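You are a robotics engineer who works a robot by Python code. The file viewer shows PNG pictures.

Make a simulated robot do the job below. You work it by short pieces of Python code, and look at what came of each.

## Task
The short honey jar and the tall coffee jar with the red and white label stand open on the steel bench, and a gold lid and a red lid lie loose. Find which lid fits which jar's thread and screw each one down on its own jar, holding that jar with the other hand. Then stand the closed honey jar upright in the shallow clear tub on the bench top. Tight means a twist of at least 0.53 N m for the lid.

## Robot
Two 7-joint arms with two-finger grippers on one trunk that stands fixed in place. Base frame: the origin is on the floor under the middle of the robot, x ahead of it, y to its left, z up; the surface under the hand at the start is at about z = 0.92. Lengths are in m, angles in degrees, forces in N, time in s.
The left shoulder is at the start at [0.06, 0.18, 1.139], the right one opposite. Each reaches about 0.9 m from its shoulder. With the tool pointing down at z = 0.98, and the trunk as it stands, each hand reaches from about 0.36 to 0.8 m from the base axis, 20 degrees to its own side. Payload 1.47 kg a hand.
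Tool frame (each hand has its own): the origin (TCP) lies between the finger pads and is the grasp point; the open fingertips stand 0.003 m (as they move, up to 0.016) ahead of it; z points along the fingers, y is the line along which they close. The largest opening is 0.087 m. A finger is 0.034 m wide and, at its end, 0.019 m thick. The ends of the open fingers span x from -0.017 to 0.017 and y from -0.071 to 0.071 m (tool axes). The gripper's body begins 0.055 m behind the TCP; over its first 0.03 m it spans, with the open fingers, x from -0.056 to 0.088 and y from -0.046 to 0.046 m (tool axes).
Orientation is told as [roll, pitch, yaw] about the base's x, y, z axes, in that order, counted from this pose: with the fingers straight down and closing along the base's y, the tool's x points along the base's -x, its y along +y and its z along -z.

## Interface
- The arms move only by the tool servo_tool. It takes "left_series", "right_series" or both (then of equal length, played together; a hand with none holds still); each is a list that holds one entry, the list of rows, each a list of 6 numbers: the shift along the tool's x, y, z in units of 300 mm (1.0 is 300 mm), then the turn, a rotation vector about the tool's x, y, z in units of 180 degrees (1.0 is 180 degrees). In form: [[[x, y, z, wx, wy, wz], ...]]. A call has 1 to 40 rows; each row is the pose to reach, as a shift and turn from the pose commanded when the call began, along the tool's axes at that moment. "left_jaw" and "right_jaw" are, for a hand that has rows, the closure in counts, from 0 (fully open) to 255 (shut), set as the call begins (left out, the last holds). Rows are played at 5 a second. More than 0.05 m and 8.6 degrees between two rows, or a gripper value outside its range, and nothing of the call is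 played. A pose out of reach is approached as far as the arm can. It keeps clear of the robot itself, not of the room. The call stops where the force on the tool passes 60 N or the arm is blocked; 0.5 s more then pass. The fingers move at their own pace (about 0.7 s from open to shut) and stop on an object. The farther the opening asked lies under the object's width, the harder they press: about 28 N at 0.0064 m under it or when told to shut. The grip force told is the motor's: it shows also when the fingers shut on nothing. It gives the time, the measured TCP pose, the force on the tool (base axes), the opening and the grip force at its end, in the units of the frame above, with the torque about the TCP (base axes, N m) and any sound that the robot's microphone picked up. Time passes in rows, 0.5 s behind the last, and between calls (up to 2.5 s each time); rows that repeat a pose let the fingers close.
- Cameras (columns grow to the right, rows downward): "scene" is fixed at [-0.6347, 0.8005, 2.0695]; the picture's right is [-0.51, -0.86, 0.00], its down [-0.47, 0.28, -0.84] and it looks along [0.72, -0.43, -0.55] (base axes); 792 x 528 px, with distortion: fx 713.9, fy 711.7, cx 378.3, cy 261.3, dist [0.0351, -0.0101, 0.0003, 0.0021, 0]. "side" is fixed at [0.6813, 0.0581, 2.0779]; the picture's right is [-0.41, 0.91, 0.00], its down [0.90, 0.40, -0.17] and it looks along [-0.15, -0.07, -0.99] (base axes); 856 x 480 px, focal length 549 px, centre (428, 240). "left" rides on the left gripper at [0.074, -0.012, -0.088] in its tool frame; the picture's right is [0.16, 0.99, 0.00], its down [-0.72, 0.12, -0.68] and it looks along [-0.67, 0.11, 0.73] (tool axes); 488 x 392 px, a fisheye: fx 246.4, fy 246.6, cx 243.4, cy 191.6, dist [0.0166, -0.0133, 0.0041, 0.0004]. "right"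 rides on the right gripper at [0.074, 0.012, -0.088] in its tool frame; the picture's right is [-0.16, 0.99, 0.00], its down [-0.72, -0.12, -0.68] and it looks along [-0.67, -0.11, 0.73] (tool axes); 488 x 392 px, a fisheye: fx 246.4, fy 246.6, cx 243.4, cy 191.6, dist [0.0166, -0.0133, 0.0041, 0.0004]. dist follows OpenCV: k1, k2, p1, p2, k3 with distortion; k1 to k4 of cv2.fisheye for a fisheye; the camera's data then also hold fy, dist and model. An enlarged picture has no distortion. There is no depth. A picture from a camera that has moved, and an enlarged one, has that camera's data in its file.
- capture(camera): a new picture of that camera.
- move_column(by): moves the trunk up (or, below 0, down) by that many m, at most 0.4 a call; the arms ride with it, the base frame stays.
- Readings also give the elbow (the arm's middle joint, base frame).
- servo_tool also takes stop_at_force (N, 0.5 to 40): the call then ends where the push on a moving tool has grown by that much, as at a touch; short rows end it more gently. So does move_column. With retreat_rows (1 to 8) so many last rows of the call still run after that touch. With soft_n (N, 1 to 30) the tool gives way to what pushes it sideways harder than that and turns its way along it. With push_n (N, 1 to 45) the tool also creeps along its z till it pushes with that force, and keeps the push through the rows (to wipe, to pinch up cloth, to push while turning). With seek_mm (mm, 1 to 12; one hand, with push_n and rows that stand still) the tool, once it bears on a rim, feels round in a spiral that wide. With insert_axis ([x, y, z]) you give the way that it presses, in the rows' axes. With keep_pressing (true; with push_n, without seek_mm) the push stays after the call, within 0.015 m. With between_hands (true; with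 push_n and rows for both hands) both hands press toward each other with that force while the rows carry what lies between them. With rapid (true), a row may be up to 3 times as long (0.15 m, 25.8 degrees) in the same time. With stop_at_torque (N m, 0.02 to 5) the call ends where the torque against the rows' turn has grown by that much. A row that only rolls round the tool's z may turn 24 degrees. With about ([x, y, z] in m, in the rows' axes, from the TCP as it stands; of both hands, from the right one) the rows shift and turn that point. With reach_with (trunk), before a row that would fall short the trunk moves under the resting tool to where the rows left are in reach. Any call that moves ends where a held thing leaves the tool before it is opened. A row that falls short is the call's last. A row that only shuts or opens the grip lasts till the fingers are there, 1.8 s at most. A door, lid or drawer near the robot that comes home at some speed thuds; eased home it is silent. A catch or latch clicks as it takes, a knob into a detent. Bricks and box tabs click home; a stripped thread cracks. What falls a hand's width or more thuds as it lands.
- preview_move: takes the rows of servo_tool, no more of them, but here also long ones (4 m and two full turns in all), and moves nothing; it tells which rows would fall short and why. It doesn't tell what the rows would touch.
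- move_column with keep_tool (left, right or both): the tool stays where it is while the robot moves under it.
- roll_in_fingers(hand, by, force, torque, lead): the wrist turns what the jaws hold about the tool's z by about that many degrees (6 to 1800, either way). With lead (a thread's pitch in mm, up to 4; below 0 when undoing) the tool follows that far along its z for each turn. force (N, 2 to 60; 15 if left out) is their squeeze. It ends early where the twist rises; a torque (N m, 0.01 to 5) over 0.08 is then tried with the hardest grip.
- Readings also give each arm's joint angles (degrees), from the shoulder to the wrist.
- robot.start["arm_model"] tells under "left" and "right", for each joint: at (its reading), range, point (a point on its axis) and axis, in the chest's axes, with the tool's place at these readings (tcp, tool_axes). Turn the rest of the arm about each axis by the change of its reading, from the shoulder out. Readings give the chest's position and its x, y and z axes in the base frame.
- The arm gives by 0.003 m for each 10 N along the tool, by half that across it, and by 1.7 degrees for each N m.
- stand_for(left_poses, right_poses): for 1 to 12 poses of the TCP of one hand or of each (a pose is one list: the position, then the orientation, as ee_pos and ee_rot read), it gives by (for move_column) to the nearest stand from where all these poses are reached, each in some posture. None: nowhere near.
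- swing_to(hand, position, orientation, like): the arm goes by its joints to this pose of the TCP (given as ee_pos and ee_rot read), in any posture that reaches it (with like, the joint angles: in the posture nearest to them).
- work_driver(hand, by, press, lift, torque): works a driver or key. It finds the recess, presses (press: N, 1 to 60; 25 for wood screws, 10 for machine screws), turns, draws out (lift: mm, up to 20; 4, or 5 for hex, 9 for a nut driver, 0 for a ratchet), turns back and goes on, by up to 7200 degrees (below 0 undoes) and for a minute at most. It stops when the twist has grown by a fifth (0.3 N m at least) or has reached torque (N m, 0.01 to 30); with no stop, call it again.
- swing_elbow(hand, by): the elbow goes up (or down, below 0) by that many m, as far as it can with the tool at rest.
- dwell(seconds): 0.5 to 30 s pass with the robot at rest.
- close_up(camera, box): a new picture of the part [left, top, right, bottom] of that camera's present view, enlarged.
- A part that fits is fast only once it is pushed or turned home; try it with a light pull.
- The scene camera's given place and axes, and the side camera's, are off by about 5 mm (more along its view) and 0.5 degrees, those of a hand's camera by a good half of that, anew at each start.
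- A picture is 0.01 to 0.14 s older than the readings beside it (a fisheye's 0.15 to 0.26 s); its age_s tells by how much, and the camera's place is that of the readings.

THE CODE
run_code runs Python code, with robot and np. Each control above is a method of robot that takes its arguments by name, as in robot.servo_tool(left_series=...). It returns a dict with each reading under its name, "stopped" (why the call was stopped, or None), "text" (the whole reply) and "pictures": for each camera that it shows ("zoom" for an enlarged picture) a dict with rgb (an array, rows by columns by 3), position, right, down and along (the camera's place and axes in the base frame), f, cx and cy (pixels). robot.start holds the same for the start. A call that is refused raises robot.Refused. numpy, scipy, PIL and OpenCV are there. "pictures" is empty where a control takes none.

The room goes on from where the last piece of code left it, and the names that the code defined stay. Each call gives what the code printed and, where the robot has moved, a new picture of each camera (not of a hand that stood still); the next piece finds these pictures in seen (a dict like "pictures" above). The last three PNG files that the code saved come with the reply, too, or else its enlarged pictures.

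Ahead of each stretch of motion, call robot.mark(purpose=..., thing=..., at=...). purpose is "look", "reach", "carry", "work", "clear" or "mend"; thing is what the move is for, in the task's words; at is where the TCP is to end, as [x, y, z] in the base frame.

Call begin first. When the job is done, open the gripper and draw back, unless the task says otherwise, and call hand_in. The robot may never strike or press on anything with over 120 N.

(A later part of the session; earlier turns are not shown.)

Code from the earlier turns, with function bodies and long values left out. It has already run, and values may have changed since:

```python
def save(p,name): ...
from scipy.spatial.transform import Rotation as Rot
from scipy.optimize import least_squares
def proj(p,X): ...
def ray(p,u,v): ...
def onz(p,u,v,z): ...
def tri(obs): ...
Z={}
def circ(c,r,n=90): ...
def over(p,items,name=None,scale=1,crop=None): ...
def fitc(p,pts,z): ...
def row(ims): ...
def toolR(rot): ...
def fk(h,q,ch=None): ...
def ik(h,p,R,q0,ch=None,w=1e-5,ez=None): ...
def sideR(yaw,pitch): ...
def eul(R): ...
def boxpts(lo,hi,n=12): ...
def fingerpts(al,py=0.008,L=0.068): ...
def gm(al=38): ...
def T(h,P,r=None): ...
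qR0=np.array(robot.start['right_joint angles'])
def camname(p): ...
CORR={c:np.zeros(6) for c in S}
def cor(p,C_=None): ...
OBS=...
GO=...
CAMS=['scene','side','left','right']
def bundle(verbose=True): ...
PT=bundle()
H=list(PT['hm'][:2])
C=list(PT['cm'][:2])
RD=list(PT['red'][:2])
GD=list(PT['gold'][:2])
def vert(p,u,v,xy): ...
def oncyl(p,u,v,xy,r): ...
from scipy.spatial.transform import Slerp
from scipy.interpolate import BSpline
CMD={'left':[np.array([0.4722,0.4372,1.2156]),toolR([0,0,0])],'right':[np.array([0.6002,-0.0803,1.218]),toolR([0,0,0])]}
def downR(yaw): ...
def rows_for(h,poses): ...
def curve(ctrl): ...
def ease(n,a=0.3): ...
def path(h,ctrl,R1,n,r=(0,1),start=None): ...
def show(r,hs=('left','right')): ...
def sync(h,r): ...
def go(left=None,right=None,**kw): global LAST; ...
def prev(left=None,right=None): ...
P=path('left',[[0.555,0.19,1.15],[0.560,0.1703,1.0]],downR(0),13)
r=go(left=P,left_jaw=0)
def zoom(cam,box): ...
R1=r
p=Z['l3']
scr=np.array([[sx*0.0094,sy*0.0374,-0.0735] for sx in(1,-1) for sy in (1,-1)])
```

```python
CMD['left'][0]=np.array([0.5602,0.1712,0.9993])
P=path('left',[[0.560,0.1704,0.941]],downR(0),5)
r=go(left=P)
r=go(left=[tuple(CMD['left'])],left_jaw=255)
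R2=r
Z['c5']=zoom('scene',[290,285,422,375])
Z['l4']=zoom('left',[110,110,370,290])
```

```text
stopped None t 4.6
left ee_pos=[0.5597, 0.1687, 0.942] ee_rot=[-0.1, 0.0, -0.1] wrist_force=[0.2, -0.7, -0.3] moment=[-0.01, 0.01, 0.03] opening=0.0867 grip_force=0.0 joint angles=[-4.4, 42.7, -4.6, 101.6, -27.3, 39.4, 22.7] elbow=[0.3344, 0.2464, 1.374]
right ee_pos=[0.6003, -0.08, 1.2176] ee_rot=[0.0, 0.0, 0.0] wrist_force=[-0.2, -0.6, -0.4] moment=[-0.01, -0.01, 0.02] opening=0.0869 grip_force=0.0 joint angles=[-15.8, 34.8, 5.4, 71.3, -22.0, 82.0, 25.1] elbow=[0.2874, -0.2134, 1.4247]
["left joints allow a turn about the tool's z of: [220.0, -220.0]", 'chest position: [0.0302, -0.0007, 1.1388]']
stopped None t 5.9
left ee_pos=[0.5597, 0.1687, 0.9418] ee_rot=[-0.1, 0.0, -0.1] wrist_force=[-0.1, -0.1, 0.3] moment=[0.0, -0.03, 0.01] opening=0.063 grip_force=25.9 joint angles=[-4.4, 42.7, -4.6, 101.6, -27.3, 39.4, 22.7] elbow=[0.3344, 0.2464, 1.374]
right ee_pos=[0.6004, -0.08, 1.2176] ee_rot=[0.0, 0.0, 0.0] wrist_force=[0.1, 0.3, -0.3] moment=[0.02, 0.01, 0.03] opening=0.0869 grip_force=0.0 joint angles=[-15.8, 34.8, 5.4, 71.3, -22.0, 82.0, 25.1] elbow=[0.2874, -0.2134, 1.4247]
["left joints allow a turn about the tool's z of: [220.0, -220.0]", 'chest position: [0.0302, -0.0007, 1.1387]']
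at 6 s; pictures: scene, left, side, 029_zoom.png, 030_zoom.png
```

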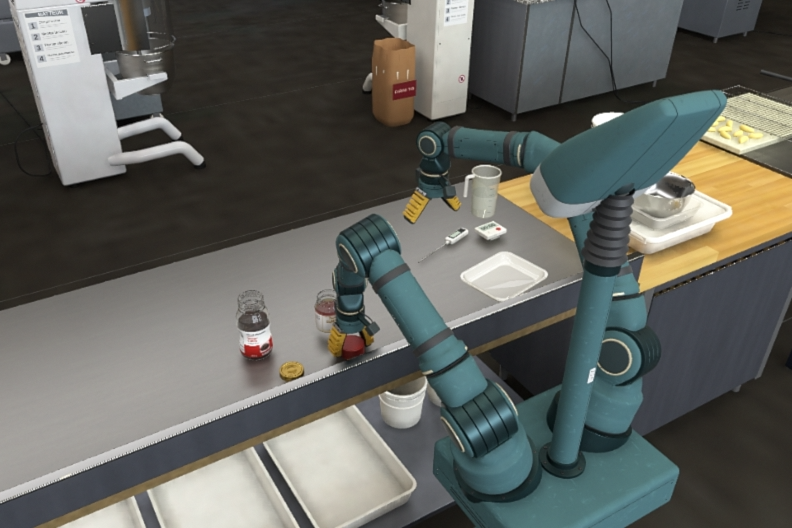

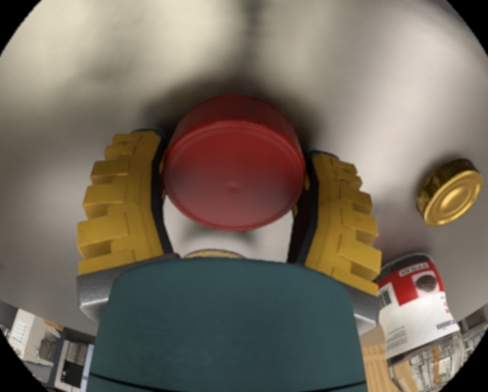

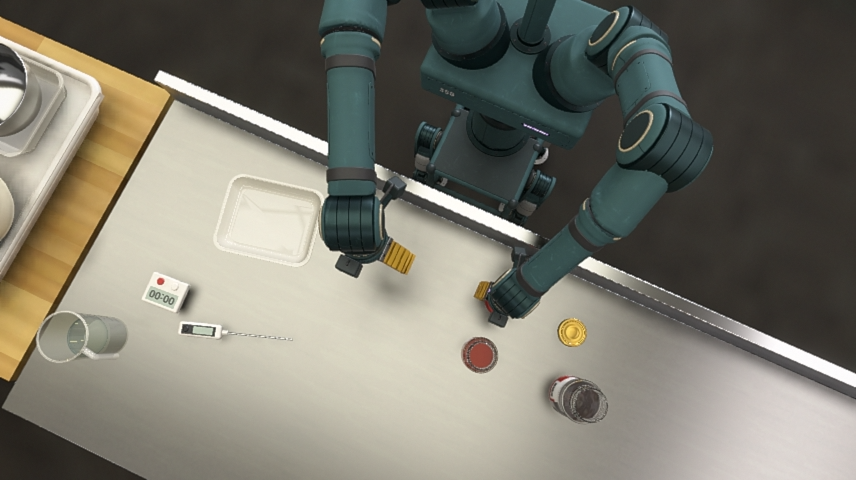

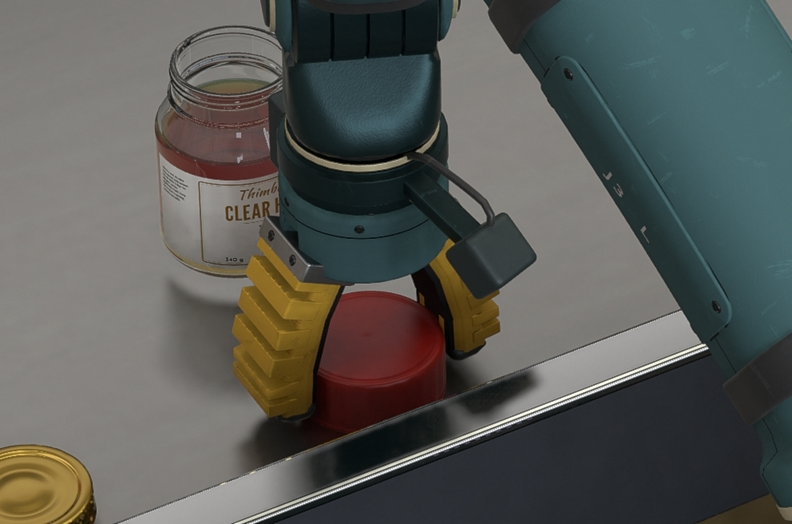

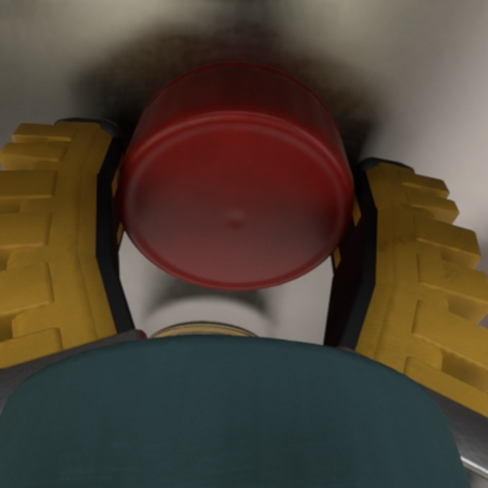

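```python
GO+=[('left',R1,Z['c4'],-1,1,100+350/2-.25,386/2-.25),('left',R1,Z['c4'],1,1,100+391/2-.25,432/2-.25),('left',R1,Z['s4'],1,-1,150+300.5/2-.25,435/2-.25),('left',R1,Z['s4'],-1,-1,150+261/2-.25,530/2-.25)]
c,e=fitc(cor(Z['l3']),[(u/2,v/2) for u,v in [(490,258),(166,565),(828,575),(500,884),(280,805),(725,805)]],0.9455);print(c,e)
OBS['red'].append((Z['l3'],*proj(cor(Z['l3']),[c[0],c[1],0.9455])[0]))
OBS['red2']=[(Z['l4'],236,217),(Z['c5'],370,333.5)]
OBS['red'].append((Z['c4'],100+535/2,803/2))
Z['l5']=zoom('left',[405,145,488,235])
PT=bundle()
print(toolR(R2['left_ee_rot']).T@(PT['red2']-R2['left_ee_pos']))
over(cor(Z['l5']),[circ(PT['gold'],0.0285),circ(GD+[0.92],0.029),PT['gold']],'a.png',2)
over(cor(Z['l4']),[circ(PT['red2'],0.031),circ(PT['red2']-[0,0,0.026],0.032),PT['red2']],'b.png',2);
```

```text
[0.5592 0.1711 0.0304] [ 0.2 -0.2 -0.2 -0.   0.1  0.1]
scene [ 3.0575  1.1203 -0.9625] [-0.0203 -0.1345 -0.2141]
side [0.5452 3.7748 1.6617] [-0.0727 -0.0054 -0.1862]
left [4.1046 1.4044 6.2191] [0.1962 0.1611 0.1176]
right [ 2.3609 -0.2696 -5.619 ] [ 0.0794  0.2621 -0.0202]
red [0.5604 0.171  0.9463] [0.7256 0.5336 2.2684]
gold [0.56   0.3306 0.9337] [0.7809 0.6072 2.2933]
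hm [0.6801 0.1716 1.015 ] [0.7138 0.5474 2.326 ]
cm [0.6797 0.3704 1.0818] [0.7168 0.5293 2.2286]
e1 [ 0.4219 -0.67    1.0078] [1.2374 1.9277 2.8247]
e2 [ 0.4465 -0.6697  1.0089] [1.2474 1.9318 2.8298]
t1 [ 0.5541 -0.4519  0.9421] [1.1806 1.4624 2.7302]
t3 [ 0.6592 -0.228   0.9483] [1.0457 1.0127 2.5903]
red2 [0.5589 0.1704 0.9503] [1.692  0.7818 2.6875]
[ 0.0094  0.0372 -0.0725] [ 0.1  0.7  0.1  0.9  0.3 -0.2  0.1 -0.1  0.4 -0.3  0.2 -0.2  0.4  0.3  0.   0.2 -0.2 -0.  -0.2 -0.   0.3  0.1 -0.1 -0.1  0.5  0.5 -0.7 -1.  -0.8 -0.7  0.6
  1.  -0.2  0.6  1.   1.8 -0.1 -0.   0.5 -0.   0.8  1.  -0.2 -0.8 -0.5 -0.3 -0.6 -0.   0.2 -0.3 -0.2 -0.1  0.1 -0.9  0.8 -0.8 -0.1 -0.2 -0.3  0.2  0.3  0.5
  0.7 -0.4  0.   0.   0.  -0.  -0.6 -0.9 -1.1  0.2  0.   0.1  0.1  0.1]
[ 0.0008  0.0017 -0.0085]
at 6 s; pictures: a.png, b.png
```

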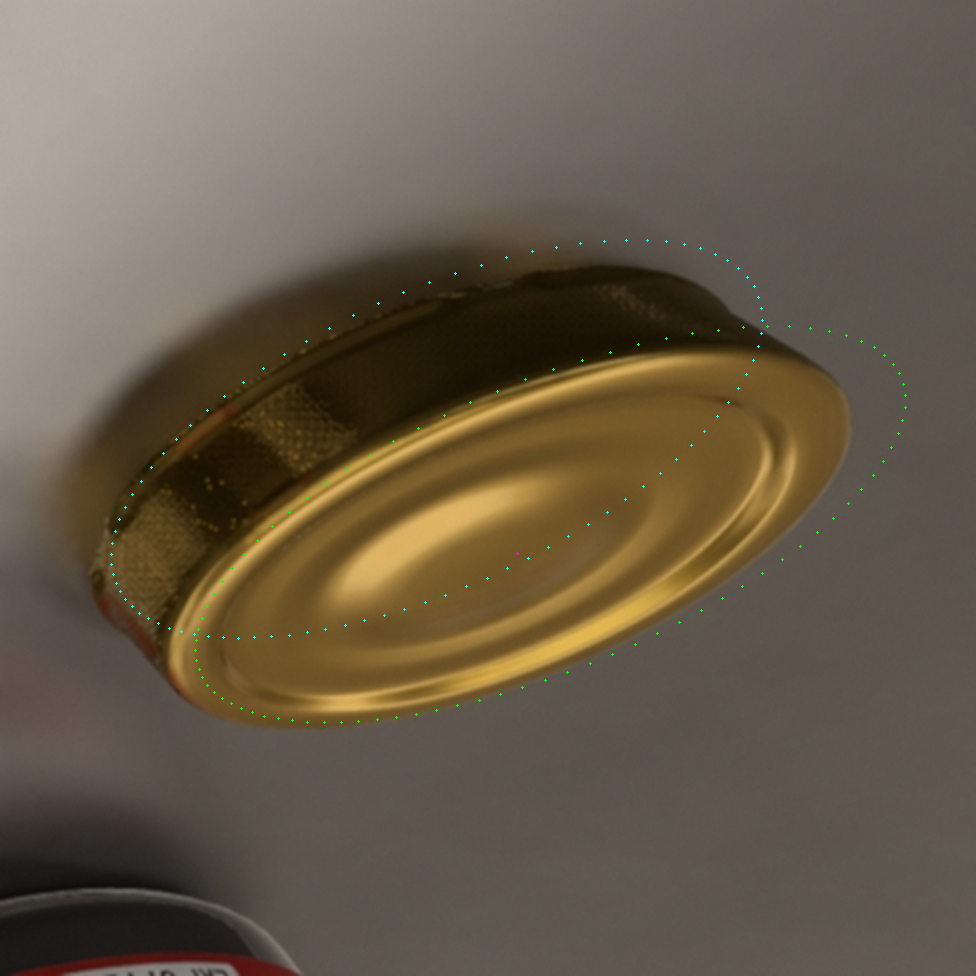

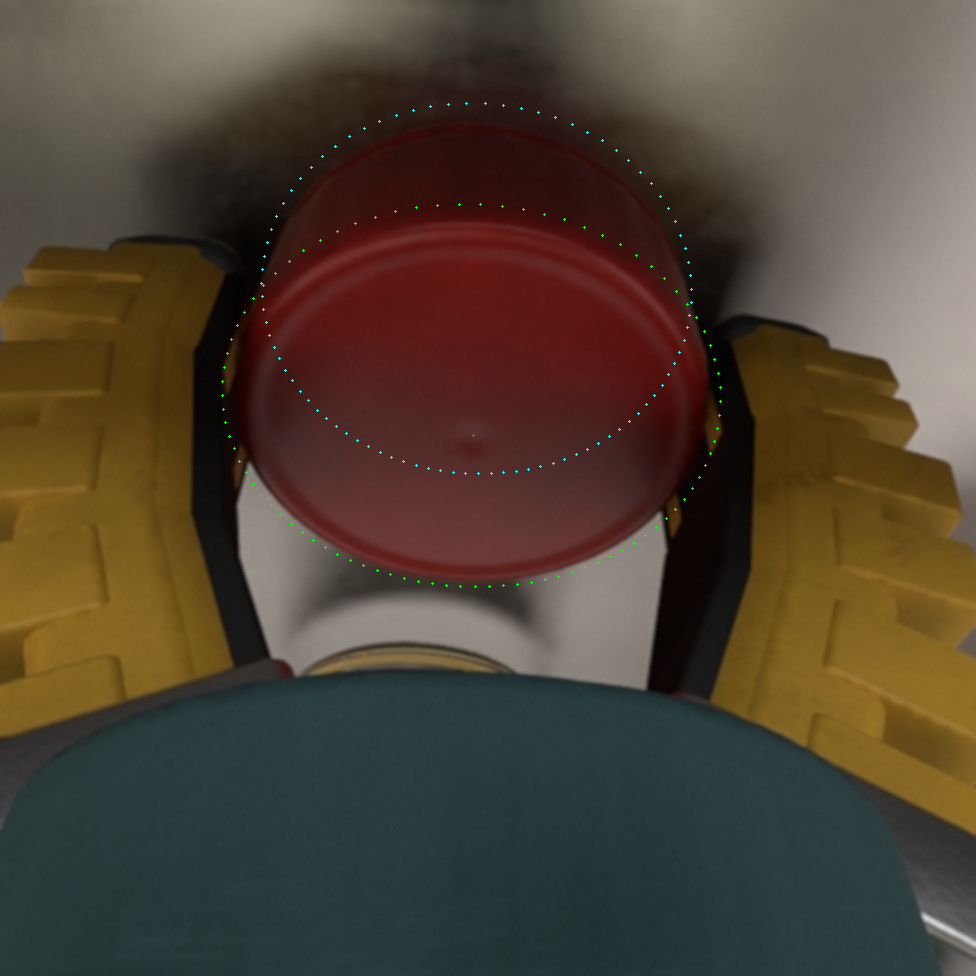

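```python
OBS['red']=[o for o in OBS['red'] if o[0] is not Z['l3']]
h2=lambda L:[(u/2-.25,v/2-.25) for u,v in L]
# (picture, points, centre name, dz, radius key)
RAD={'rt':0.0308,'rs':0.0315,'gt':0.028,'hm':0.0262,'cm':0.030}
CO=[(Z['l3'],h2([(490,256),(162,565),(832,575),(500,885),(280,808),(725,808)]),'red',-0.001,'rt'),
(Z['l4'],h2([(470,218),(243,395),(707,415),(478,581),(320,535),(640,530)]),'red2',-0.001,'rt'),
(Z['s1'],[(363,96),(511,96),(437,22),(437,170)],'red',-0.001,'rt'),
(Z['s1'],[(712,252),(845,252),(778,185),(778,319)],'gold',-0.0005,'gt'),
(Z['l5'],h2([(165,660),(310,728),(640,622),(851,415),(730,342),(450,415),(250,530)]),'gold',-0.0005,'gt')]
EXTRA=lambda X:[(X['red2'][2]-X['red'][2])/0.0005,(X['red2'][1]-0.1692)/0.0007]
def bundle():
    names=list(OBS);rk=list(RAD);nr=len(rk)
    x0=np.r_[np.concatenate([CORR[c] for c in CAMS]),[0.009,0.04,-0.07],np.concatenate([PT[n] if n in PT else tri(OBS[n])[0] for n in names]),[RAD[k] for k in rk]]
    def f(x):
        C_={c:x[6*i:6*i+6] for i,c in enumerate(CAMS)};e=[];XX={n:x[27+3*j:30+3*j] for j,n in enumerate(names)};rr=dict(zip(rk,x[-nr:]))
        for i,c in enumerate(CAMS):
            k=1 if i<2 else 0.55
            e.append(C_[c]/(k*np.array([.004,.004,.007,.007,.007,.007])))
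        for h,r,p,sx,sy,u,v in GO:
            X=T(h,x[24:27]*[sx,sy,1],r);s=0.0007*p['f']/np.linalg.norm(X-p['position'])
            e.append((proj(cor(p,C_),X)[0]-[u,v])/s)
        for n in names:
            X=XX[n]
            for p,u,v in OBS[n]:
                s=np.hypot(1.5,(0.0008 if p['cam'] in('left','right') else 0.0002)*p['f']/np.linalg.norm(X-p['position']))
                e.append((proj(cor(p,C_),X)[0]-[u,v])/s)
        for p,pts,n,dz,k in CO:
            q=cor(p,C_)
            e.append([(np.linalg.norm((onz(q,u,v,XX[n][2]+dz)-XX[n])[:2])-rr[k])/0.0007 for u,v in pts])
        e.append(EXTRA(XX));e.append([(rr[k]-RAD[k])/0.003 for k in rk])
        return np.concatenate(e)
    s=least_squares(f,x0,x_scale=0.001)
    sd=np.sqrt(np.diag(np.linalg.inv(s.jac.T@s.jac)))
    for i,c in enumerate(CAMS): CORR[c]=s.x[6*i:6*i+6]; print(c,CORR[c][:3]*1000,np.degrees(CORR[c][3:]))
    out={n:s.x[27+3*j:30+3*j] for j,n in enumerate(names)}
    for j,n in enumerate(names): print(n,out[n],sd[27+3*j:30+3*j]*1000)
    print(s.x[24:27],s.x[-nr:],np.round(s.fun[24:],1))
    return out
PT=bundle()
print(toolR(R2['left_ee_rot']).T@(PT['red2']-R2['left_ee_pos']), toolR(R2['left_ee_rot']).T@(Z['l4']['position']-R2['left_ee_pos']))
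for rr in (robot.start,R1,R2): print(fk('left',rr['left_joint angles'])[0],rr['left_ee_pos'])
```

```text
scene [ 1.8992  1.6205 -0.6086] [-0.006  -0.0941 -0.2092]
side [1.6115 3.9451 1.7742] [-0.0671 -0.0726 -0.194 ]
left [2.7547 0.6908 3.6226] [ 0.0795  0.442  -0.0255]
right [ 1.9733 -0.3047 -5.8746] [0.0865 0.2237 0.0159]
red [0.56   0.1705 0.9464] [0.646  0.4484 2.1993]
gold [0.5603 0.3303 0.9341] [0.6824 0.5542 2.1722]
hm [0.6801 0.1714 1.0149] [0.7472 0.5762 2.3452]
cm [0.6798 0.3703 1.0818] [0.7726 0.5483 2.2628]
e1 [ 0.422  -0.6708  1.0075] [1.1625 1.8816 2.7522]
e2 [ 0.4466 -0.6705  1.0085] [1.1726 1.8876 2.7595]
t1 [ 0.5543 -0.4524  0.9418] [1.1573 1.4554 2.702 ]
t3 [ 0.6594 -0.2284  0.9481] [1.0544 1.0282 2.5912]
red2 [0.5621 0.1697 0.9471] [0.8974 0.4623 2.212 ]
[ 0.0094  0.0373 -0.0724] [0.0313 0.0315 0.0283 0.0262 0.03  ] [ 0.   0.7  0.   0.9  0.2 -0.2 -0.1 -0.1  0.5 -0.4  0.2 -0.3  0.5  0.4  0.1  0.2 -0.3  0.1 -0.4  0.1  0.4  0.  -0.  -0.2  0.3 -0.5  0.2 -0.8 -0.5 -1.2  0.4
  0.6  1.7  1.5  0.   0.3  0.5 -0.8  0.7  1.3  0.  -0.5 -0.4 -0.3 -0.6 -0.   0.3 -0.2 -0.1  0.   0.  -0.9  0.7 -1.1 -0.1 -0.1 -0.1  0.1  0.3  0.5  0.6 -0.4
  0.   0.   0.  -0.  -0.6 -0.8 -1.   0.2 -0.1  0.9 -1.4  0.8  0.4 -0.1 -0.9 -1.7 -0.8 -1.3  0.8 -1.   0.7  0.9  0.4  1.   0.6  0.3  0.1  0.5 -0.4  0.6  0.3
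 -0.5  0.9  1.3 -1.2  0.   0.3 -1.3 -0.   1.5  0.8  0.2  0.   0.1  0.   0. ]
[-0.0024  0.001  -0.0053] [ 0.0716 -0.0102 -0.0878]
[0.4726 0.4373 1.2154] [0.4716, 0.4371, 1.2155]
[0.5602 0.1713 0.9987] [0.5603, 0.1715, 0.9988]
[0.561  0.169  0.9419] [0.5597, 0.1687, 0.9418]
at 6 s; pictures: none, as the robot has not moved
```

```python
H=list(PT['hm'][:2]);C=list(PT['cm'][:2]);GD=list(PT['gold'][:2])
from scipy.spatial import cKDTree
def campts(h):
    s=1 if h=='right' else -1
    B=np.c_[[-0.16*s,0.99,0],[-0.72,-0.12*s,-0.68],[-0.67,-0.11*s,0.73]]
    return boxpts([-.013,-.013,-.026],[.013,.013,0.0],6)@B.T+[0.074,0.012*s,-0.088]
def hand(h,op=None):
    body=np.concatenate([circ([0,0,z],0.036 if z<-0.065 else 0.033,30) for z in np.linspace(-0.058,-0.15,10)])
    F=[]
    if op is None: prof=[(0.003,0.055,0.062),(-0.012,0.048,0.076),(-0.03,0.034,0.068),(-0.05,0.018,0.057),(-0.075,0.01,0.04)]
    else: w=op/2;prof=[(0.014,w,w+0.019),(-0.008,w,w+0.023),(-0.03,w*0.85,w*0.85+0.027),(-0.055,0.012,0.046),(-0.075,0.01,0.038)]
    prof=np.array(prof)[::-1]
    for z in np.linspace(prof[0,0],prof[-1,0],16):
        for y in np.linspace(np.interp(z,prof[:,0],prof[:,1]),np.interp(z,prof[:,0],prof[:,2]),4):
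            for x in (-.017,-.006,.006,.017): F+=[[x,y,z],[x,-y,z]]
    s=1 if h=='right' else -1
    return {'body':body,'fing':np.array(F),'box':boxpts([-.056,-.016,-.108],[-.038,.016,-.07],6),'cam':np.r_[campts(h),boxpts([0.03,0.009*s-.008,-.108],[0.075,0.009*s+.008,-.096],6)]}
def lipd(P): return np.hypot(np.maximum(0,np.maximum(P[:,0]-0.448,0.42-P[:,0])),np.maximum(0,P[:,2]-1.012))
def cyld(P,xy,r,top): return np.hypot(np.maximum(0,np.linalg.norm(P[:,:2]-xy,axis=1)-r),np.maximum(0,P[:,2]-top))
def clear(h,p,R,q=None,op=None):
    P=np.concatenate(list(hand(h,op).values()))@R.T+p
    o={'bench':P[:,2].min()-0.92,'lip':lipd(P).min(),'honey':cyld(P,H,.035,1.018).min(),'coffee':min(cyld(P,C,.041,1.045).min(),cyld(P,C,.032,1.085).min()),'gold':cyld(P,GD,.03,.935).min()}
    if q is not None:
        pts=fk(h,q)[2];A=np.r_[np.linspace(pts[5],pts[3],30),np.linspace(pts[3],pts[1],30)]
        o['arm-lip']=lipd(A).min()-0.05;o['arm-honey']=cyld(A,H,.035,1.018).min()-0.06
    return {k:round(float(v),3) for k,v in o.items()}
def hh(L,R_,opl,opr):
    A=hand('left',opl);B=hand('right',opr);o=[]
    for a in A:
        t=cKDTree(A[a]@L[1].T+L[0])
        for b in B: o.append((round(float(t.query(B[b]@R_[1].T+R_[0])[0].min()),3),a,b))
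    return min(o)
PL=path('left',[[0.560,0.171,1.10],[0.60,0.26,1.18],C+[1.15]],downR(95),20,r=(0.15,1))
for p,R in PL[::2]: print(p,round(eul(R)[2]),clear('left',p,R,op=0.063))
prev(left=PL)
RG=sideR(50,9);pG=np.array(C+[0.983])-0.005*RG[:,2]
for ez in (1.1,1.15,1.19):
    qG,e=ik('right',pG,RG,np.array([-20,84,25,63,10,-25,120.]),ez=ez);print(np.round(qG),e,clear('right',pG,RG,qG))
for yaw in range(-30,150,15): print(yaw,hh((np.array(C+[1.079]),downR(yaw)),(pG,RG),0.071,0.076))
RS=sideR(45,20);pS=np.array([0.63,0.235,1.13])
for ez in (1.2,1.25,1.3,1.35):
    qS,e=ik('right',pS,RS,qG,ez=ez);print(np.round(qS),e,clear('right',pS,RS,qS),hh(PL[-1],(pS,RS),0.063,None))
```

```text
[0.56   0.1704 0.9446] 0 {'bench': 0.011, 'lip': 0.028, 'honey': 0.029, 'coffee': 0.137, 'gold': 0.077}
[0.5601 0.1708 0.9652] 0 {'bench': 0.031, 'lip': 0.042, 'honey': 0.034, 'coffee': 0.137, 'gold': 0.081}
[0.5609 0.1727 1.0035] 1 {'bench': 0.069, 'lip': 0.076, 'honey': 0.062, 'coffee': 0.135, 'gold': 0.095}
[0.5638 0.1792 1.0568] 16 {'bench': 0.123, 'lip': 0.091, 'honey': 0.063, 'coffee': 0.137, 'gold': 0.128}
[0.5707 0.1948 1.1101] 31 {'bench': 0.176, 'lip': 0.117, 'honey': 0.085, 'coffee': 0.141, 'gold': 0.17}
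[0.5868 0.2292 1.1498] 47 {'bench': 0.216, 'lip': 0.153, 'honey': 0.12, 'coffee': 0.128, 'gold': 0.202}
[0.6145 0.2758 1.1625] 63 {'bench': 0.228, 'lip': 0.178, 'honey': 0.136, 'coffee': 0.092, 'gold': 0.213}
[0.6444 0.3204 1.1605] 78 {'bench': 0.226, 'lip': 0.197, 'honey': 0.155, 'coffee': 0.062, 'gold': 0.212}
[0.6661 0.3513 1.1548] 88 {'bench': 0.221, 'lip': 0.211, 'honey': 0.177, 'coffee': 0.056, 'gold': 0.207}
[0.6777 0.3675 1.1507] 94 {'bench': 0.217, 'lip': 0.218, 'honey': 0.187, 'coffee': 0.052, 'gold': 0.206}
every row is in reach
[ -9.  98.  55.  58. -12. -20. 110.] 8.123369601084809e-07 {'bench': 0.019, 'lip': 0.106, 'honey': 0.057, 'coffee': 0.005, 'gold': 0.021, 'arm-lip': 0.006, 'arm-honey': 0.04}
[-17.  91.  35.  58. -20. -24. 140.] 4.118006706569315e-06 {'bench': 0.019, 'lip': 0.106, 'honey': 0.057, 'coffee': 0.005, 'gold': 0.021, 'arm-lip': 0.022, 'arm-honey': 0.04}
[-28.  86.  12.  58. -22. -28. 167.] 9.679238861758813e-06 {'bench': 0.019, 'lip': 0.106, 'honey': 0.057, 'coffee': 0.005, 'gold': 0.021, 'arm-lip': 0.027, 'arm-honey': 0.04}
-30 (0.012, 'fing', 'cam')
-15 (0.011, 'fing', 'cam')
0 (0.016, 'fing', 'cam')
15 (0.026, 'fing', 'cam')
30 (0.04, 'fing', 'cam')
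45 (0.051, 'fing', 'cam')
60 (0.057, 'fing', 'cam')
75 (0.047, 'fing', 'cam')
90 (0.037, 'fing', 'cam')
105 (0.024, 'fing', 'cam')
120 (0.011, 'fing', 'cam')
135 (0.012, 'fing', 'cam')
[  8.  77.  69.  95.  39. -40.  68.] 8.301857523475555e-06 {'bench': 0.181, 'lip': 0.133, 'honey': 0.095, 'coffee': 0.105, 'gold': 0.18, 'arm-lip': 0.136, 'arm-honey': 0.175} (0.073, 'fing', 'fing')
[  4.  68.  58.  95.  37. -34.  81.] 8.825514991967414e-06 {'bench': 0.181, 'lip': 0.133, 'honey': 0.095, 'coffee': 0.105, 'gold': 0.18, 'arm-lip': 0.142, 'arm-honey': 0.175} (0.073, 'fing', 'fing')
[ -3.  60.  45.  95.  32. -28.  98.] 9.22204437135131e-06 {'bench': 0.181, 'lip': 0.133, 'honey': 0.095, 'coffee': 0.105, 'gold': 0.18, 'arm-lip': 0.142, 'arm-honey': 0.175} (0.073, 'fing', 'fing')
[-14.  53.  27.  95.  18. -23. 126.] 8.267364559509e-06 {'bench': 0.181, 'lip': 0.133, 'honey': 0.095, 'coffee': 0.105, 'gold': 0.18, 'arm-lip': 0.142, 'arm-honey': 0.175} (0.073, 'fing', 'fing')
at 6 s; pictures: scene, side
```

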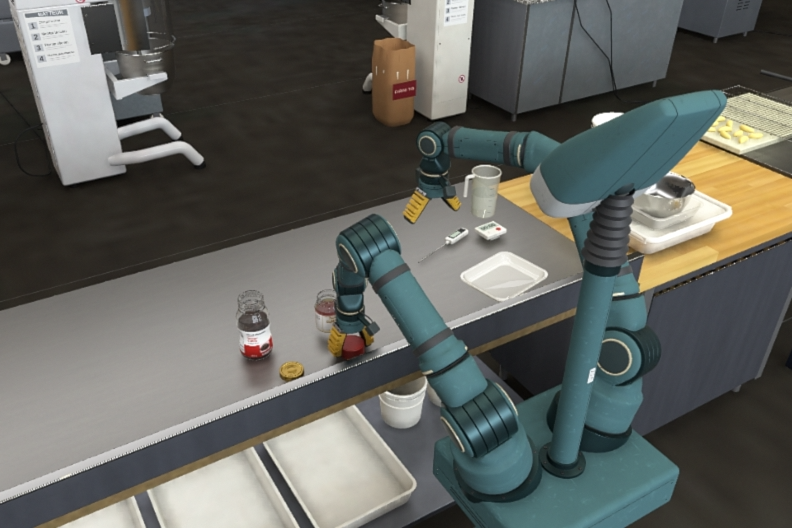

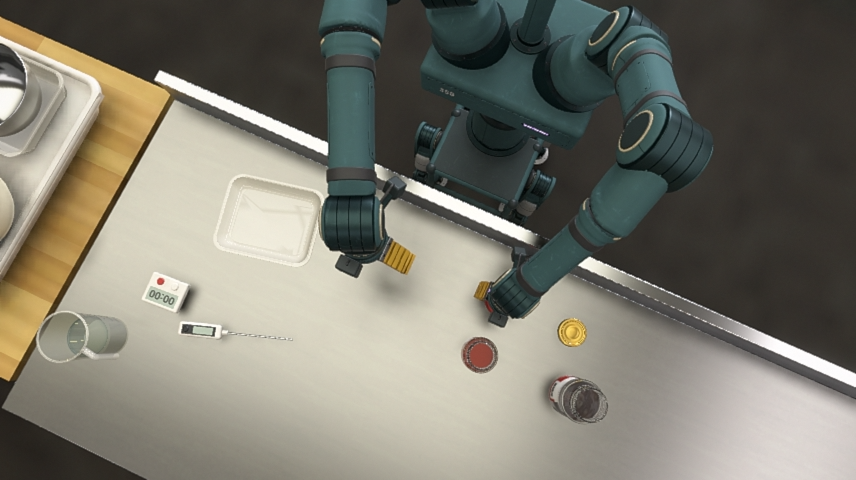

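```python
robot.mark(purpose='carry',thing='red lid',at=[0.68,0.37,1.15])
r=go(left=PL);R3=r
Z['c6']=zoom('scene',[190,230,322,365])
Z['l6']=zoom('left',[110,60,370,290])
```

```text
stopped None t 10.3
left ee_pos=[0.6801, 0.3695, 1.1506] ee_rot=[0.2, 0.0, 94.9] wrist_force=[0.0, 0.4, 0.5] moment=[-0.03, -0.01, -0.03] opening=0.063 grip_force=25.8 joint angles=[2.2, 48.6, -21.1, 42.2, -3.6, 85.7, 79.3] elbow=[0.3546, 0.275, 1.3322]
right ee_pos=[0.6005, -0.0799, 1.2176] ee_rot=[0.0, 0.0, 0.0] wrist_force=[0.4, -0.3, -0.4] moment=[-0.01, -0.01, -0.01] opening=0.0869 grip_force=0.0 joint angles=[-15.8, 34.8, 5.4, 71.3, -22.0, 82.0, 25.1] elbow=[0.2874, -0.2134, 1.4247]
["left joints allow a turn about the tool's z of: [260.0, -100.0]", 'chest position: [0.0303, -0.0006, 1.1388]']
at 10 s; pictures: scene, left, side, 036_zoom.png, 037_zoom.png
```

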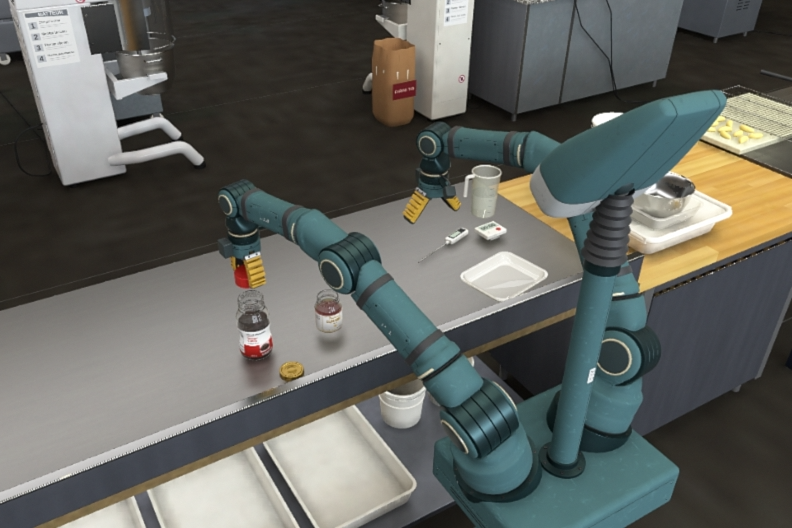

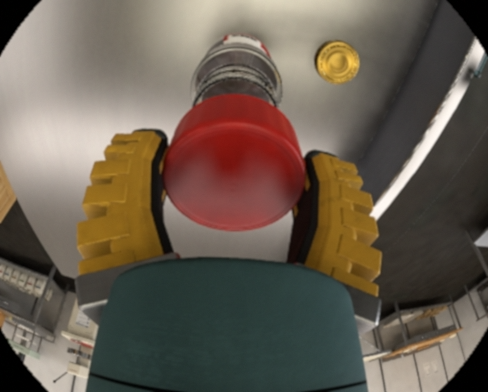

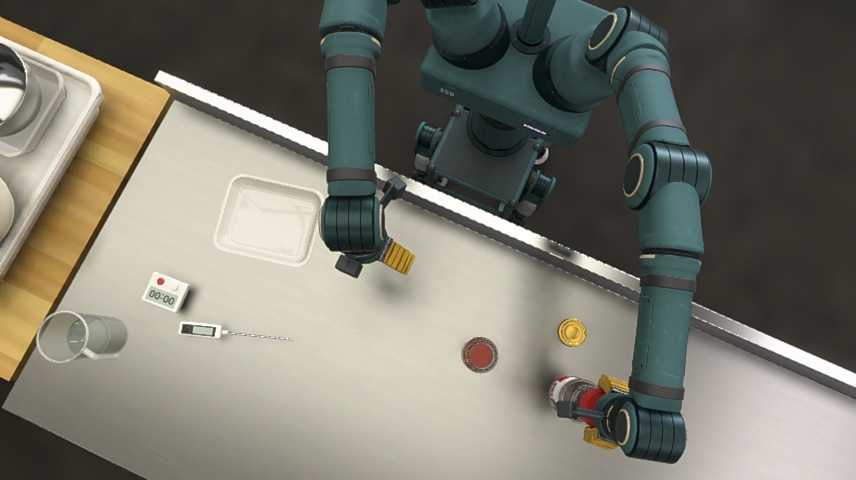

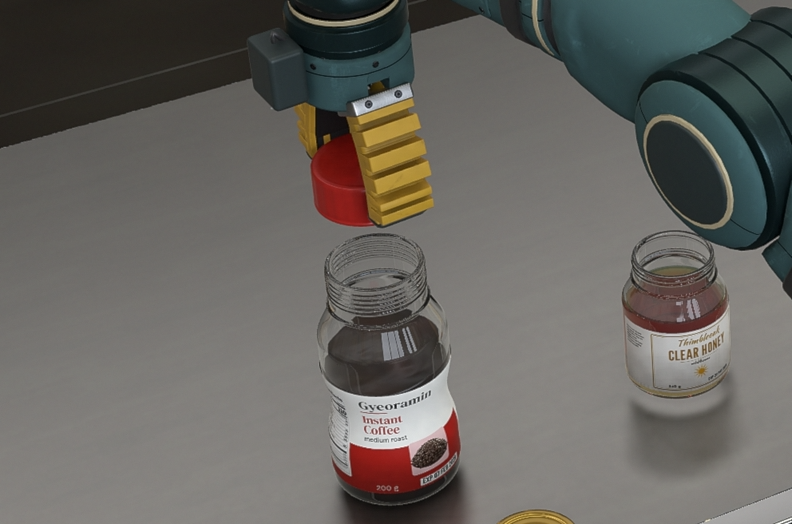

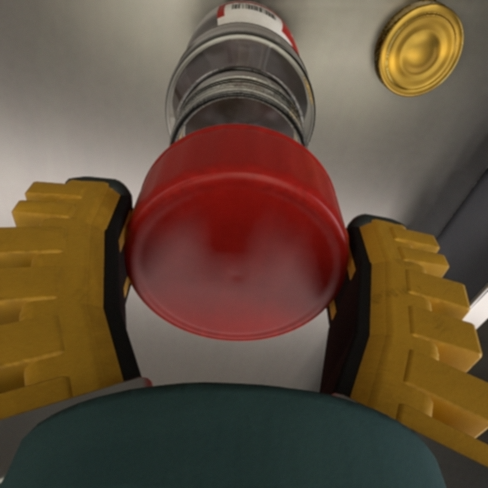

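```python
RS=sideR(48,16);pS=np.array([0.625,0.245,1.12])
qS,e=ik('right',pS,RS,np.array([-14,53,27,95,18,-23,126.]),ez=1.32);print(np.round(qS),e)
ok=True
for u in np.linspace(0,1,11):
    q=qR0+(qS-qR0)*u;p,R,_,_=fk('right',q);c=clear('right',p,R,q);d=hh(CMD['left'],(p,R),0.063,None)
    print(p,min(c.values()),d);ok&=min(c.values())>0.04 and d[0]>0.04
if ok:
    robot.mark(purpose='reach',thing='coffee jar',at=[float(v) for v in pG])
    r=robot.swing_to(hand='right',position=[float(v) for v in pS],orientation=[float(v) for v in eul(RS)],like=[float(v) for v in qS]);show(r)
    CMD['right']=[pS,RS];print(eul(RS));R4=r
```

```text
[ -9.  58.  34.  95.   9. -26. 126.] 5.790631568113599e-07
[ 0.6005 -0.0803  1.219 ] 0.245 (0.283, 'cam', 'fing')
[ 0.6153 -0.0313  1.1917] 0.214 (0.237, 'cam', 'fing')
[0.6252 0.0175 1.1695] 0.181 (0.196, 'cam', 'fing')
[0.631  0.0644 1.1526] 0.16 (0.157, 'cam', 'fing')
[0.6337 0.1078 1.1404] 0.124 (0.126, 'cam', 'fing')
[0.6343 0.1464 1.1325] 0.092 (0.105, 'cam', 'fing')
[0.6336 0.1793 1.1278] 0.079 (0.094, 'cam', 'fing')
[0.6321 0.2057 1.1253] 0.086 (0.092, 'cam', 'fing')
[0.6302 0.2255 1.1238] 0.101 (0.096, 'cam', 'fing')
[0.6279 0.2385 1.1223] 0.093 (0.087, 'fing', 'fing')
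[0.625 0.245 1.12 ] 0.085 (0.073, 'fing', 'fing')
stopped None t 13.6
left ee_pos=[0.6802, 0.3692, 1.1504] ee_rot=[0.2, 0.0, 94.9] wrist_force=[0.3, 0.0, -0.4] moment=[0.01, 0.06, 0.0] opening=0.063 grip_force=26.1 joint angles=[2.2, 48.6, -21.1, 42.3, -3.6, 85.7, 79.3] elbow=[0.3546, 0.275, 1.3322]
right ee_pos=[0.6247, 0.2448, 1.119] ee_rot=[0.0, 74.0, -131.8] wrist_force=[0.6, 0.0, -0.4] moment=[0.02, -0.05, 0.02] opening=0.0869 grip_force=0.0 joint angles=[-8.4, 58.1, 34.6, 95.3, 8.6, -25.8, 125.5] elbow=[0.3811, -0.174, 1.319]
['chest position: [0.0303, -0.0008, 1.1387]']
[  -0.   74. -132.]
at 14 s; pictures: scene, right, side
```

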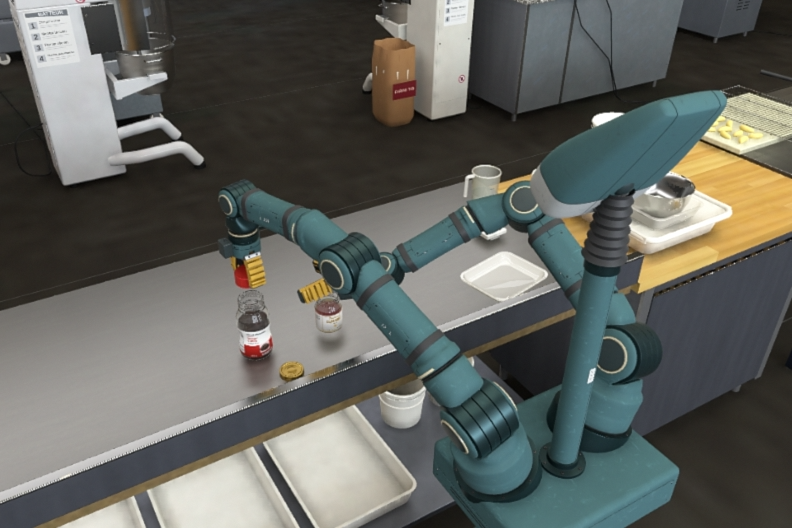

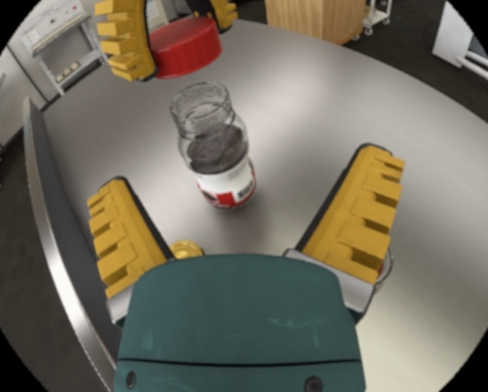

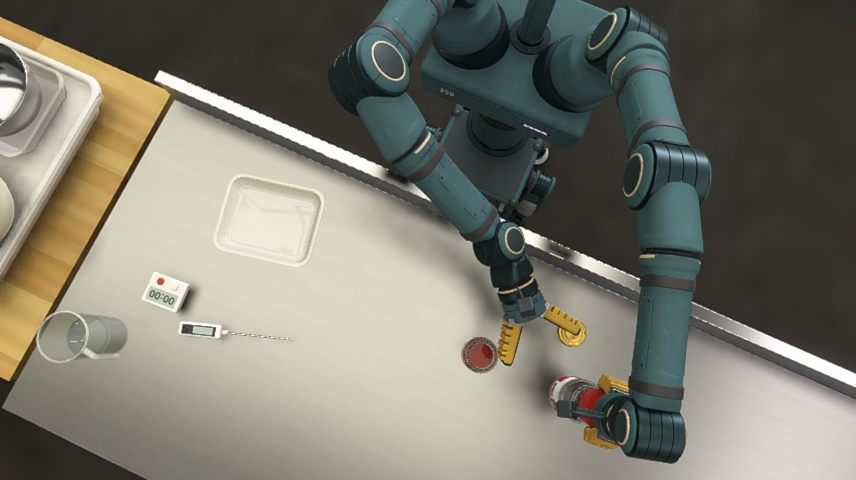

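```python
Z['r2']=zoom('right',[130,5,290,215])
Z['tub2']=zoom('side',[190,165,350,275])
RG=sideR(50,10);pG=np.array(C+[0.982])-0.005*RG[:,2]
dG=RG[:,2]*[1,1,0];dG/=np.linalg.norm(dG)
PR=path('right',[pG-0.04*dG+[0,0,0.07],pG-0.022*dG+[0,0,0.008],pG],RG,14)
def simq(h,P,q):
    out=[]
    for p,R in P:
        q,e=ik(h,p,R,np.array(q,float));out.append(q)
    return out
for (p,R),q in zip(PR,simq('right',PR,R4['right_joint angles'])): print(p,np.round(q),clear('right',p,R,q),hh(CMD['left'],(p,R),0.063,None))
prev(right=PR)
lidc=T('left',np.array([-0.001,0,-0.005]),R4)
over(cor(Z['r2']),[circ(PT['cm'],0.03),circ(lidc,0.0313),circ(lidc-[0,0,0.026],0.0318),circ(C+[0.925],0.039)],'a.png',2);
```

```text
[0.6257 0.2475 1.1182] [ -9.  59.  34.  95.   9. -26. 125.] {'bench': 0.163, 'lip': 0.119, 'honey': 0.083, 'coffee': 0.099, 'gold': 0.167, 'arm-lip': 0.118, 'arm-honey': 0.157} (0.071, 'fing', 'fing')
[0.6274 0.2534 1.1137] [ -9.  60.  34.  94.   8. -26. 125.] {'bench': 0.159, 'lip': 0.117, 'honey': 0.079, 'coffee': 0.092, 'gold': 0.162, 'arm-lip': 0.113, 'arm-honey': 0.151} (0.066, 'fing', 'fing')
[0.6301 0.2628 1.1066] [-10.  62.  35.  92.   7. -26. 125.] {'bench': 0.151, 'lip': 0.114, 'honey': 0.073, 'coffee': 0.083, 'gold': 0.155, 'arm-lip': 0.107, 'arm-honey': 0.141} (0.059, 'fing', 'fing')
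[0.6338 0.2754 1.0967] [-10.  64.  35.  90.   6. -27. 125.] {'bench': 0.14, 'lip': 0.111, 'honey': 0.065, 'coffee': 0.071, 'gold': 0.144, 'arm-lip': 0.098, 'arm-honey': 0.128} (0.052, 'fing', 'fing')
[0.6381 0.2901 1.0846] [-11.  68.  35.  86.   5. -27. 125.] {'bench': 0.127, 'lip': 0.109, 'honey': 0.057, 'coffee': 0.057, 'gold': 0.128, 'arm-lip': 0.087, 'arm-honey': 0.114} (0.049, 'fing', 'fing')
[0.6425 0.3044 1.072 ] [-12.  71.  35.  83.   3. -27. 125.] {'bench': 0.114, 'lip': 0.103, 'honey': 0.053, 'coffee': 0.045, 'gold': 0.11, 'arm-lip': 0.077, 'arm-honey': 0.1} (0.054, 'fing', 'fing')
[0.6469 0.318  1.0587] [-13.  74.  36.  80.   1. -27. 125.] {'bench': 0.1, 'lip': 0.097, 'honey': 0.052, 'coffee': 0.035, 'gold': 0.092, 'arm-lip': 0.068, 'arm-honey': 0.088} (0.064, 'fing', 'fing')
[0.6512 0.3306 1.0443] [-13.  78.  36.  76.  -1. -27. 126.] {'bench': 0.085, 'lip': 0.094, 'honey': 0.054, 'coffee': 0.027, 'gold': 0.075, 'arm-lip': 0.059, 'arm-honey': 0.076} (0.065, 'fing', 'cam')
[0.6554 0.3407 1.0282] [-14.  81.  37.  72.  -4. -26. 126.] {'bench': 0.068, 'lip': 0.091, 'honey': 0.059, 'coffee': 0.022, 'gold': 0.056, 'arm-lip': 0.05, 'arm-honey': 0.065} (0.057, 'fing', 'cam')
[0.6594 0.3461 1.0099] [-13.  85.  38.  70.  -8. -26. 127.] {'bench': 0.049, 'lip': 0.09, 'honey': 0.059, 'coffee': 0.019, 'gold': 0.039, 'arm-lip': 0.039, 'arm-honey': 0.055} (0.058, 'fing', 'cam')
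[0.6649 0.3526 0.9959] [-13.  88.  39.  66. -11. -25. 127.] {'bench': 0.034, 'lip': 0.094, 'honey': 0.058, 'coffee': 0.016, 'gold': 0.027, 'arm-lip': 0.03, 'arm-honey': 0.048} (0.06, 'fing', 'cam')
[0.6705 0.3593 0.9878] [-14.  90.  41.  62. -13. -23. 128.] {'bench': 0.025, 'lip': 0.1, 'honey': 0.057, 'coffee': 0.011, 'gold': 0.023, 'arm-lip': 0.025, 'arm-honey': 0.044} (0.06, 'fing', 'cam')
[0.6747 0.3643 0.984 ] [-14.  92.  41.  59. -15. -22. 129.] {'bench': 0.021, 'lip': 0.104, 'honey': 0.057, 'coffee': 0.007, 'gold': 0.022, 'arm-lip': 0.021, 'arm-honey': 0.041} (0.058, 'fing', 'cam')
[0.6766 0.3665 0.9829] [-14.  93.  42.  58. -15. -22. 129.] {'bench': 0.02, 'lip': 0.106, 'honey': 0.057, 'coffee': 0.005, 'gold': 0.022, 'arm-lip': 0.02, 'arm-honey': 0.04} (0.057, 'fing', 'cam')
every row is in reach
at 14 s; pictures: scene, side, a.png
```

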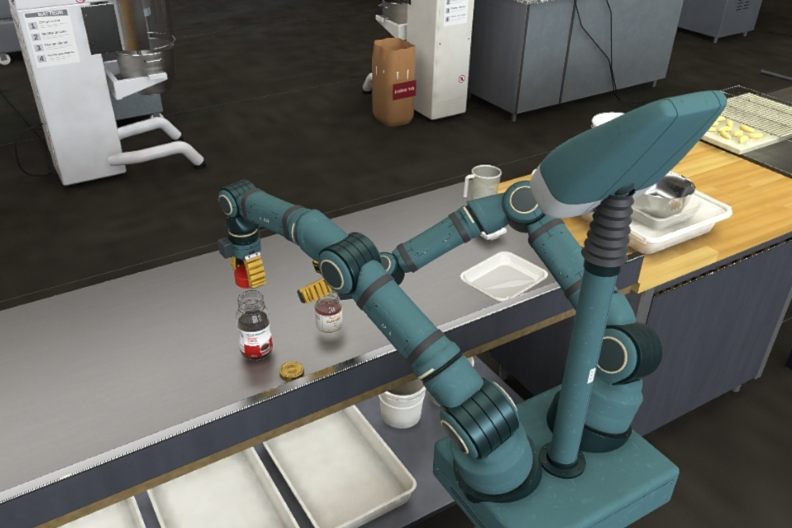

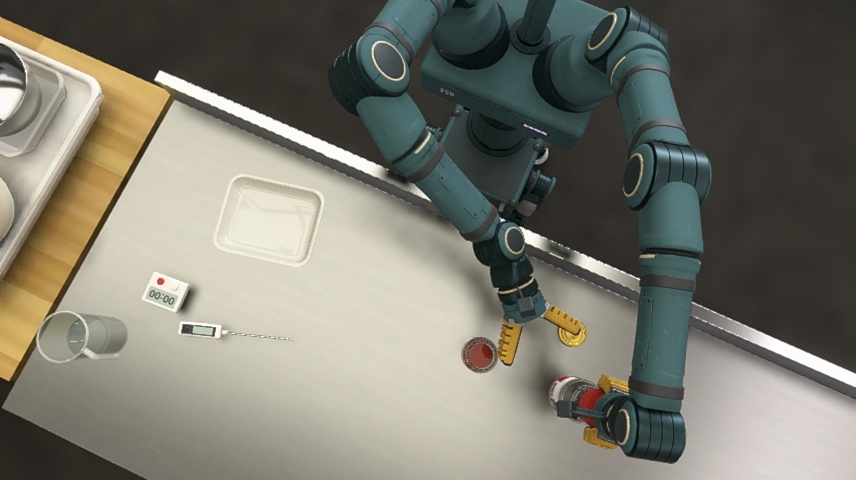

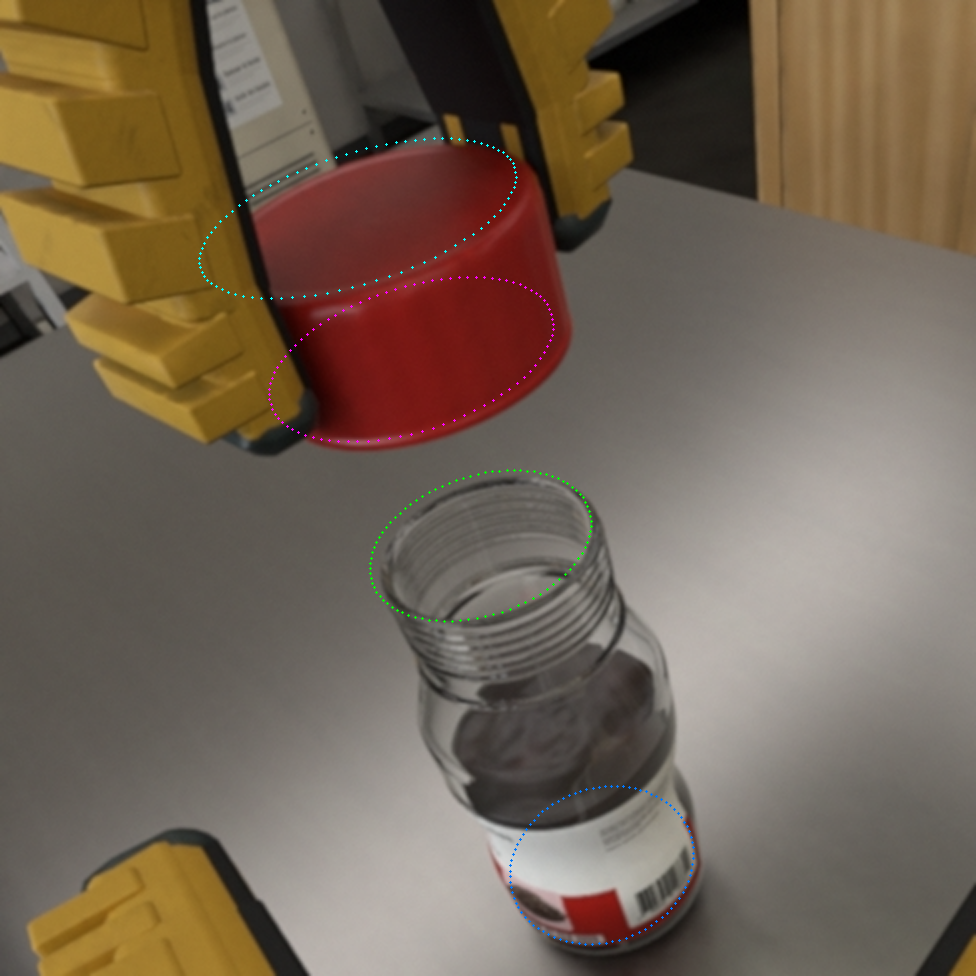

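```python
robot.mark(purpose='reach',thing='coffee jar',at=[float(v) for v in pG])
r=go(right=PR[:10],right_jaw=0)
q=simq('right',PR[10:],r['right_joint angles'])[-1];c=clear('right',pG,RG,q);print(c)
if not r['stopped'] and c['arm-lip']>0.012:
    r=go(right=PR[10:])
R5=r
Z['r3']=zoom('right',[90,0,400,290])
Z['c7']=zoom('scene',[200,250,350,385])
Z['s7']=zoom('side',[480,310,640,450])
```

```text
stopped None t 16.1
left ee_pos=[0.6801, 0.3694, 1.1505] ee_rot=[0.2, 0.0, 94.9] wrist_force=[-0.9, 0.3, 0.1] moment=[-0.01, 0.0, 0.03] opening=0.063 grip_force=25.6 joint angles=[2.2, 48.6, -21.1, 42.3, -3.6, 85.6, 79.3] elbow=[0.3546, 0.275, 1.3322]
right ee_pos=[0.6611, 0.344, 1.0116] ee_rot=[0.3, 78.6, -130.2] wrist_force=[0.4, 0.9, -0.2] moment=[0.02, -0.01, -0.02] opening=0.0869 grip_force=0.0 joint angles=[-12.5, 84.8, 39.2, 69.5, -6.6, -25.4, 124.9] elbow=[0.411, -0.0847, 1.179]
["right joints allow a turn about the tool's z of: [130.0, -360.0]", 'chest position: [0.0303, -0.0007, 1.139]']
{'bench': 0.02, 'lip': 0.106, 'honey': 0.057, 'coffee': 0.005, 'gold': 0.022, 'arm-lip': 0.019, 'arm-honey': 0.04}
stopped None t 17.2
left ee_pos=[0.68, 0.3694, 1.1505] ee_rot=[0.2, 0.0, 94.9] wrist_force=[0.2, 0.2, 0.3] moment=[0.01, -0.01, 0.01] opening=0.063 grip_force=25.8 joint angles=[2.2, 48.6, -21.1, 42.3, -3.6, 85.6, 79.3] elbow=[0.3546, 0.275, 1.3322]
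right ee_pos=[0.6773, 0.3657, 0.984] ee_rot=[-0.5, 79.8, -130.4] wrist_force=[-1.1, 0.2, -0.2] moment=[0.02, -0.01, -0.04] opening=0.0869 grip_force=0.0 joint angles=[-13.9, 93.0, 43.0, 58.0, -14.0, -21.1, 126.3] elbow=[0.4046, -0.0604, 1.1344]
["right joints allow a turn about the tool's z of: [130.0, -360.0]", 'chest position: [0.0301, -0.0007, 1.139]']
at 17 s; pictures: scene, right, side, 047_zoom.png, 048_zoom.png, 049_zoom.png
```

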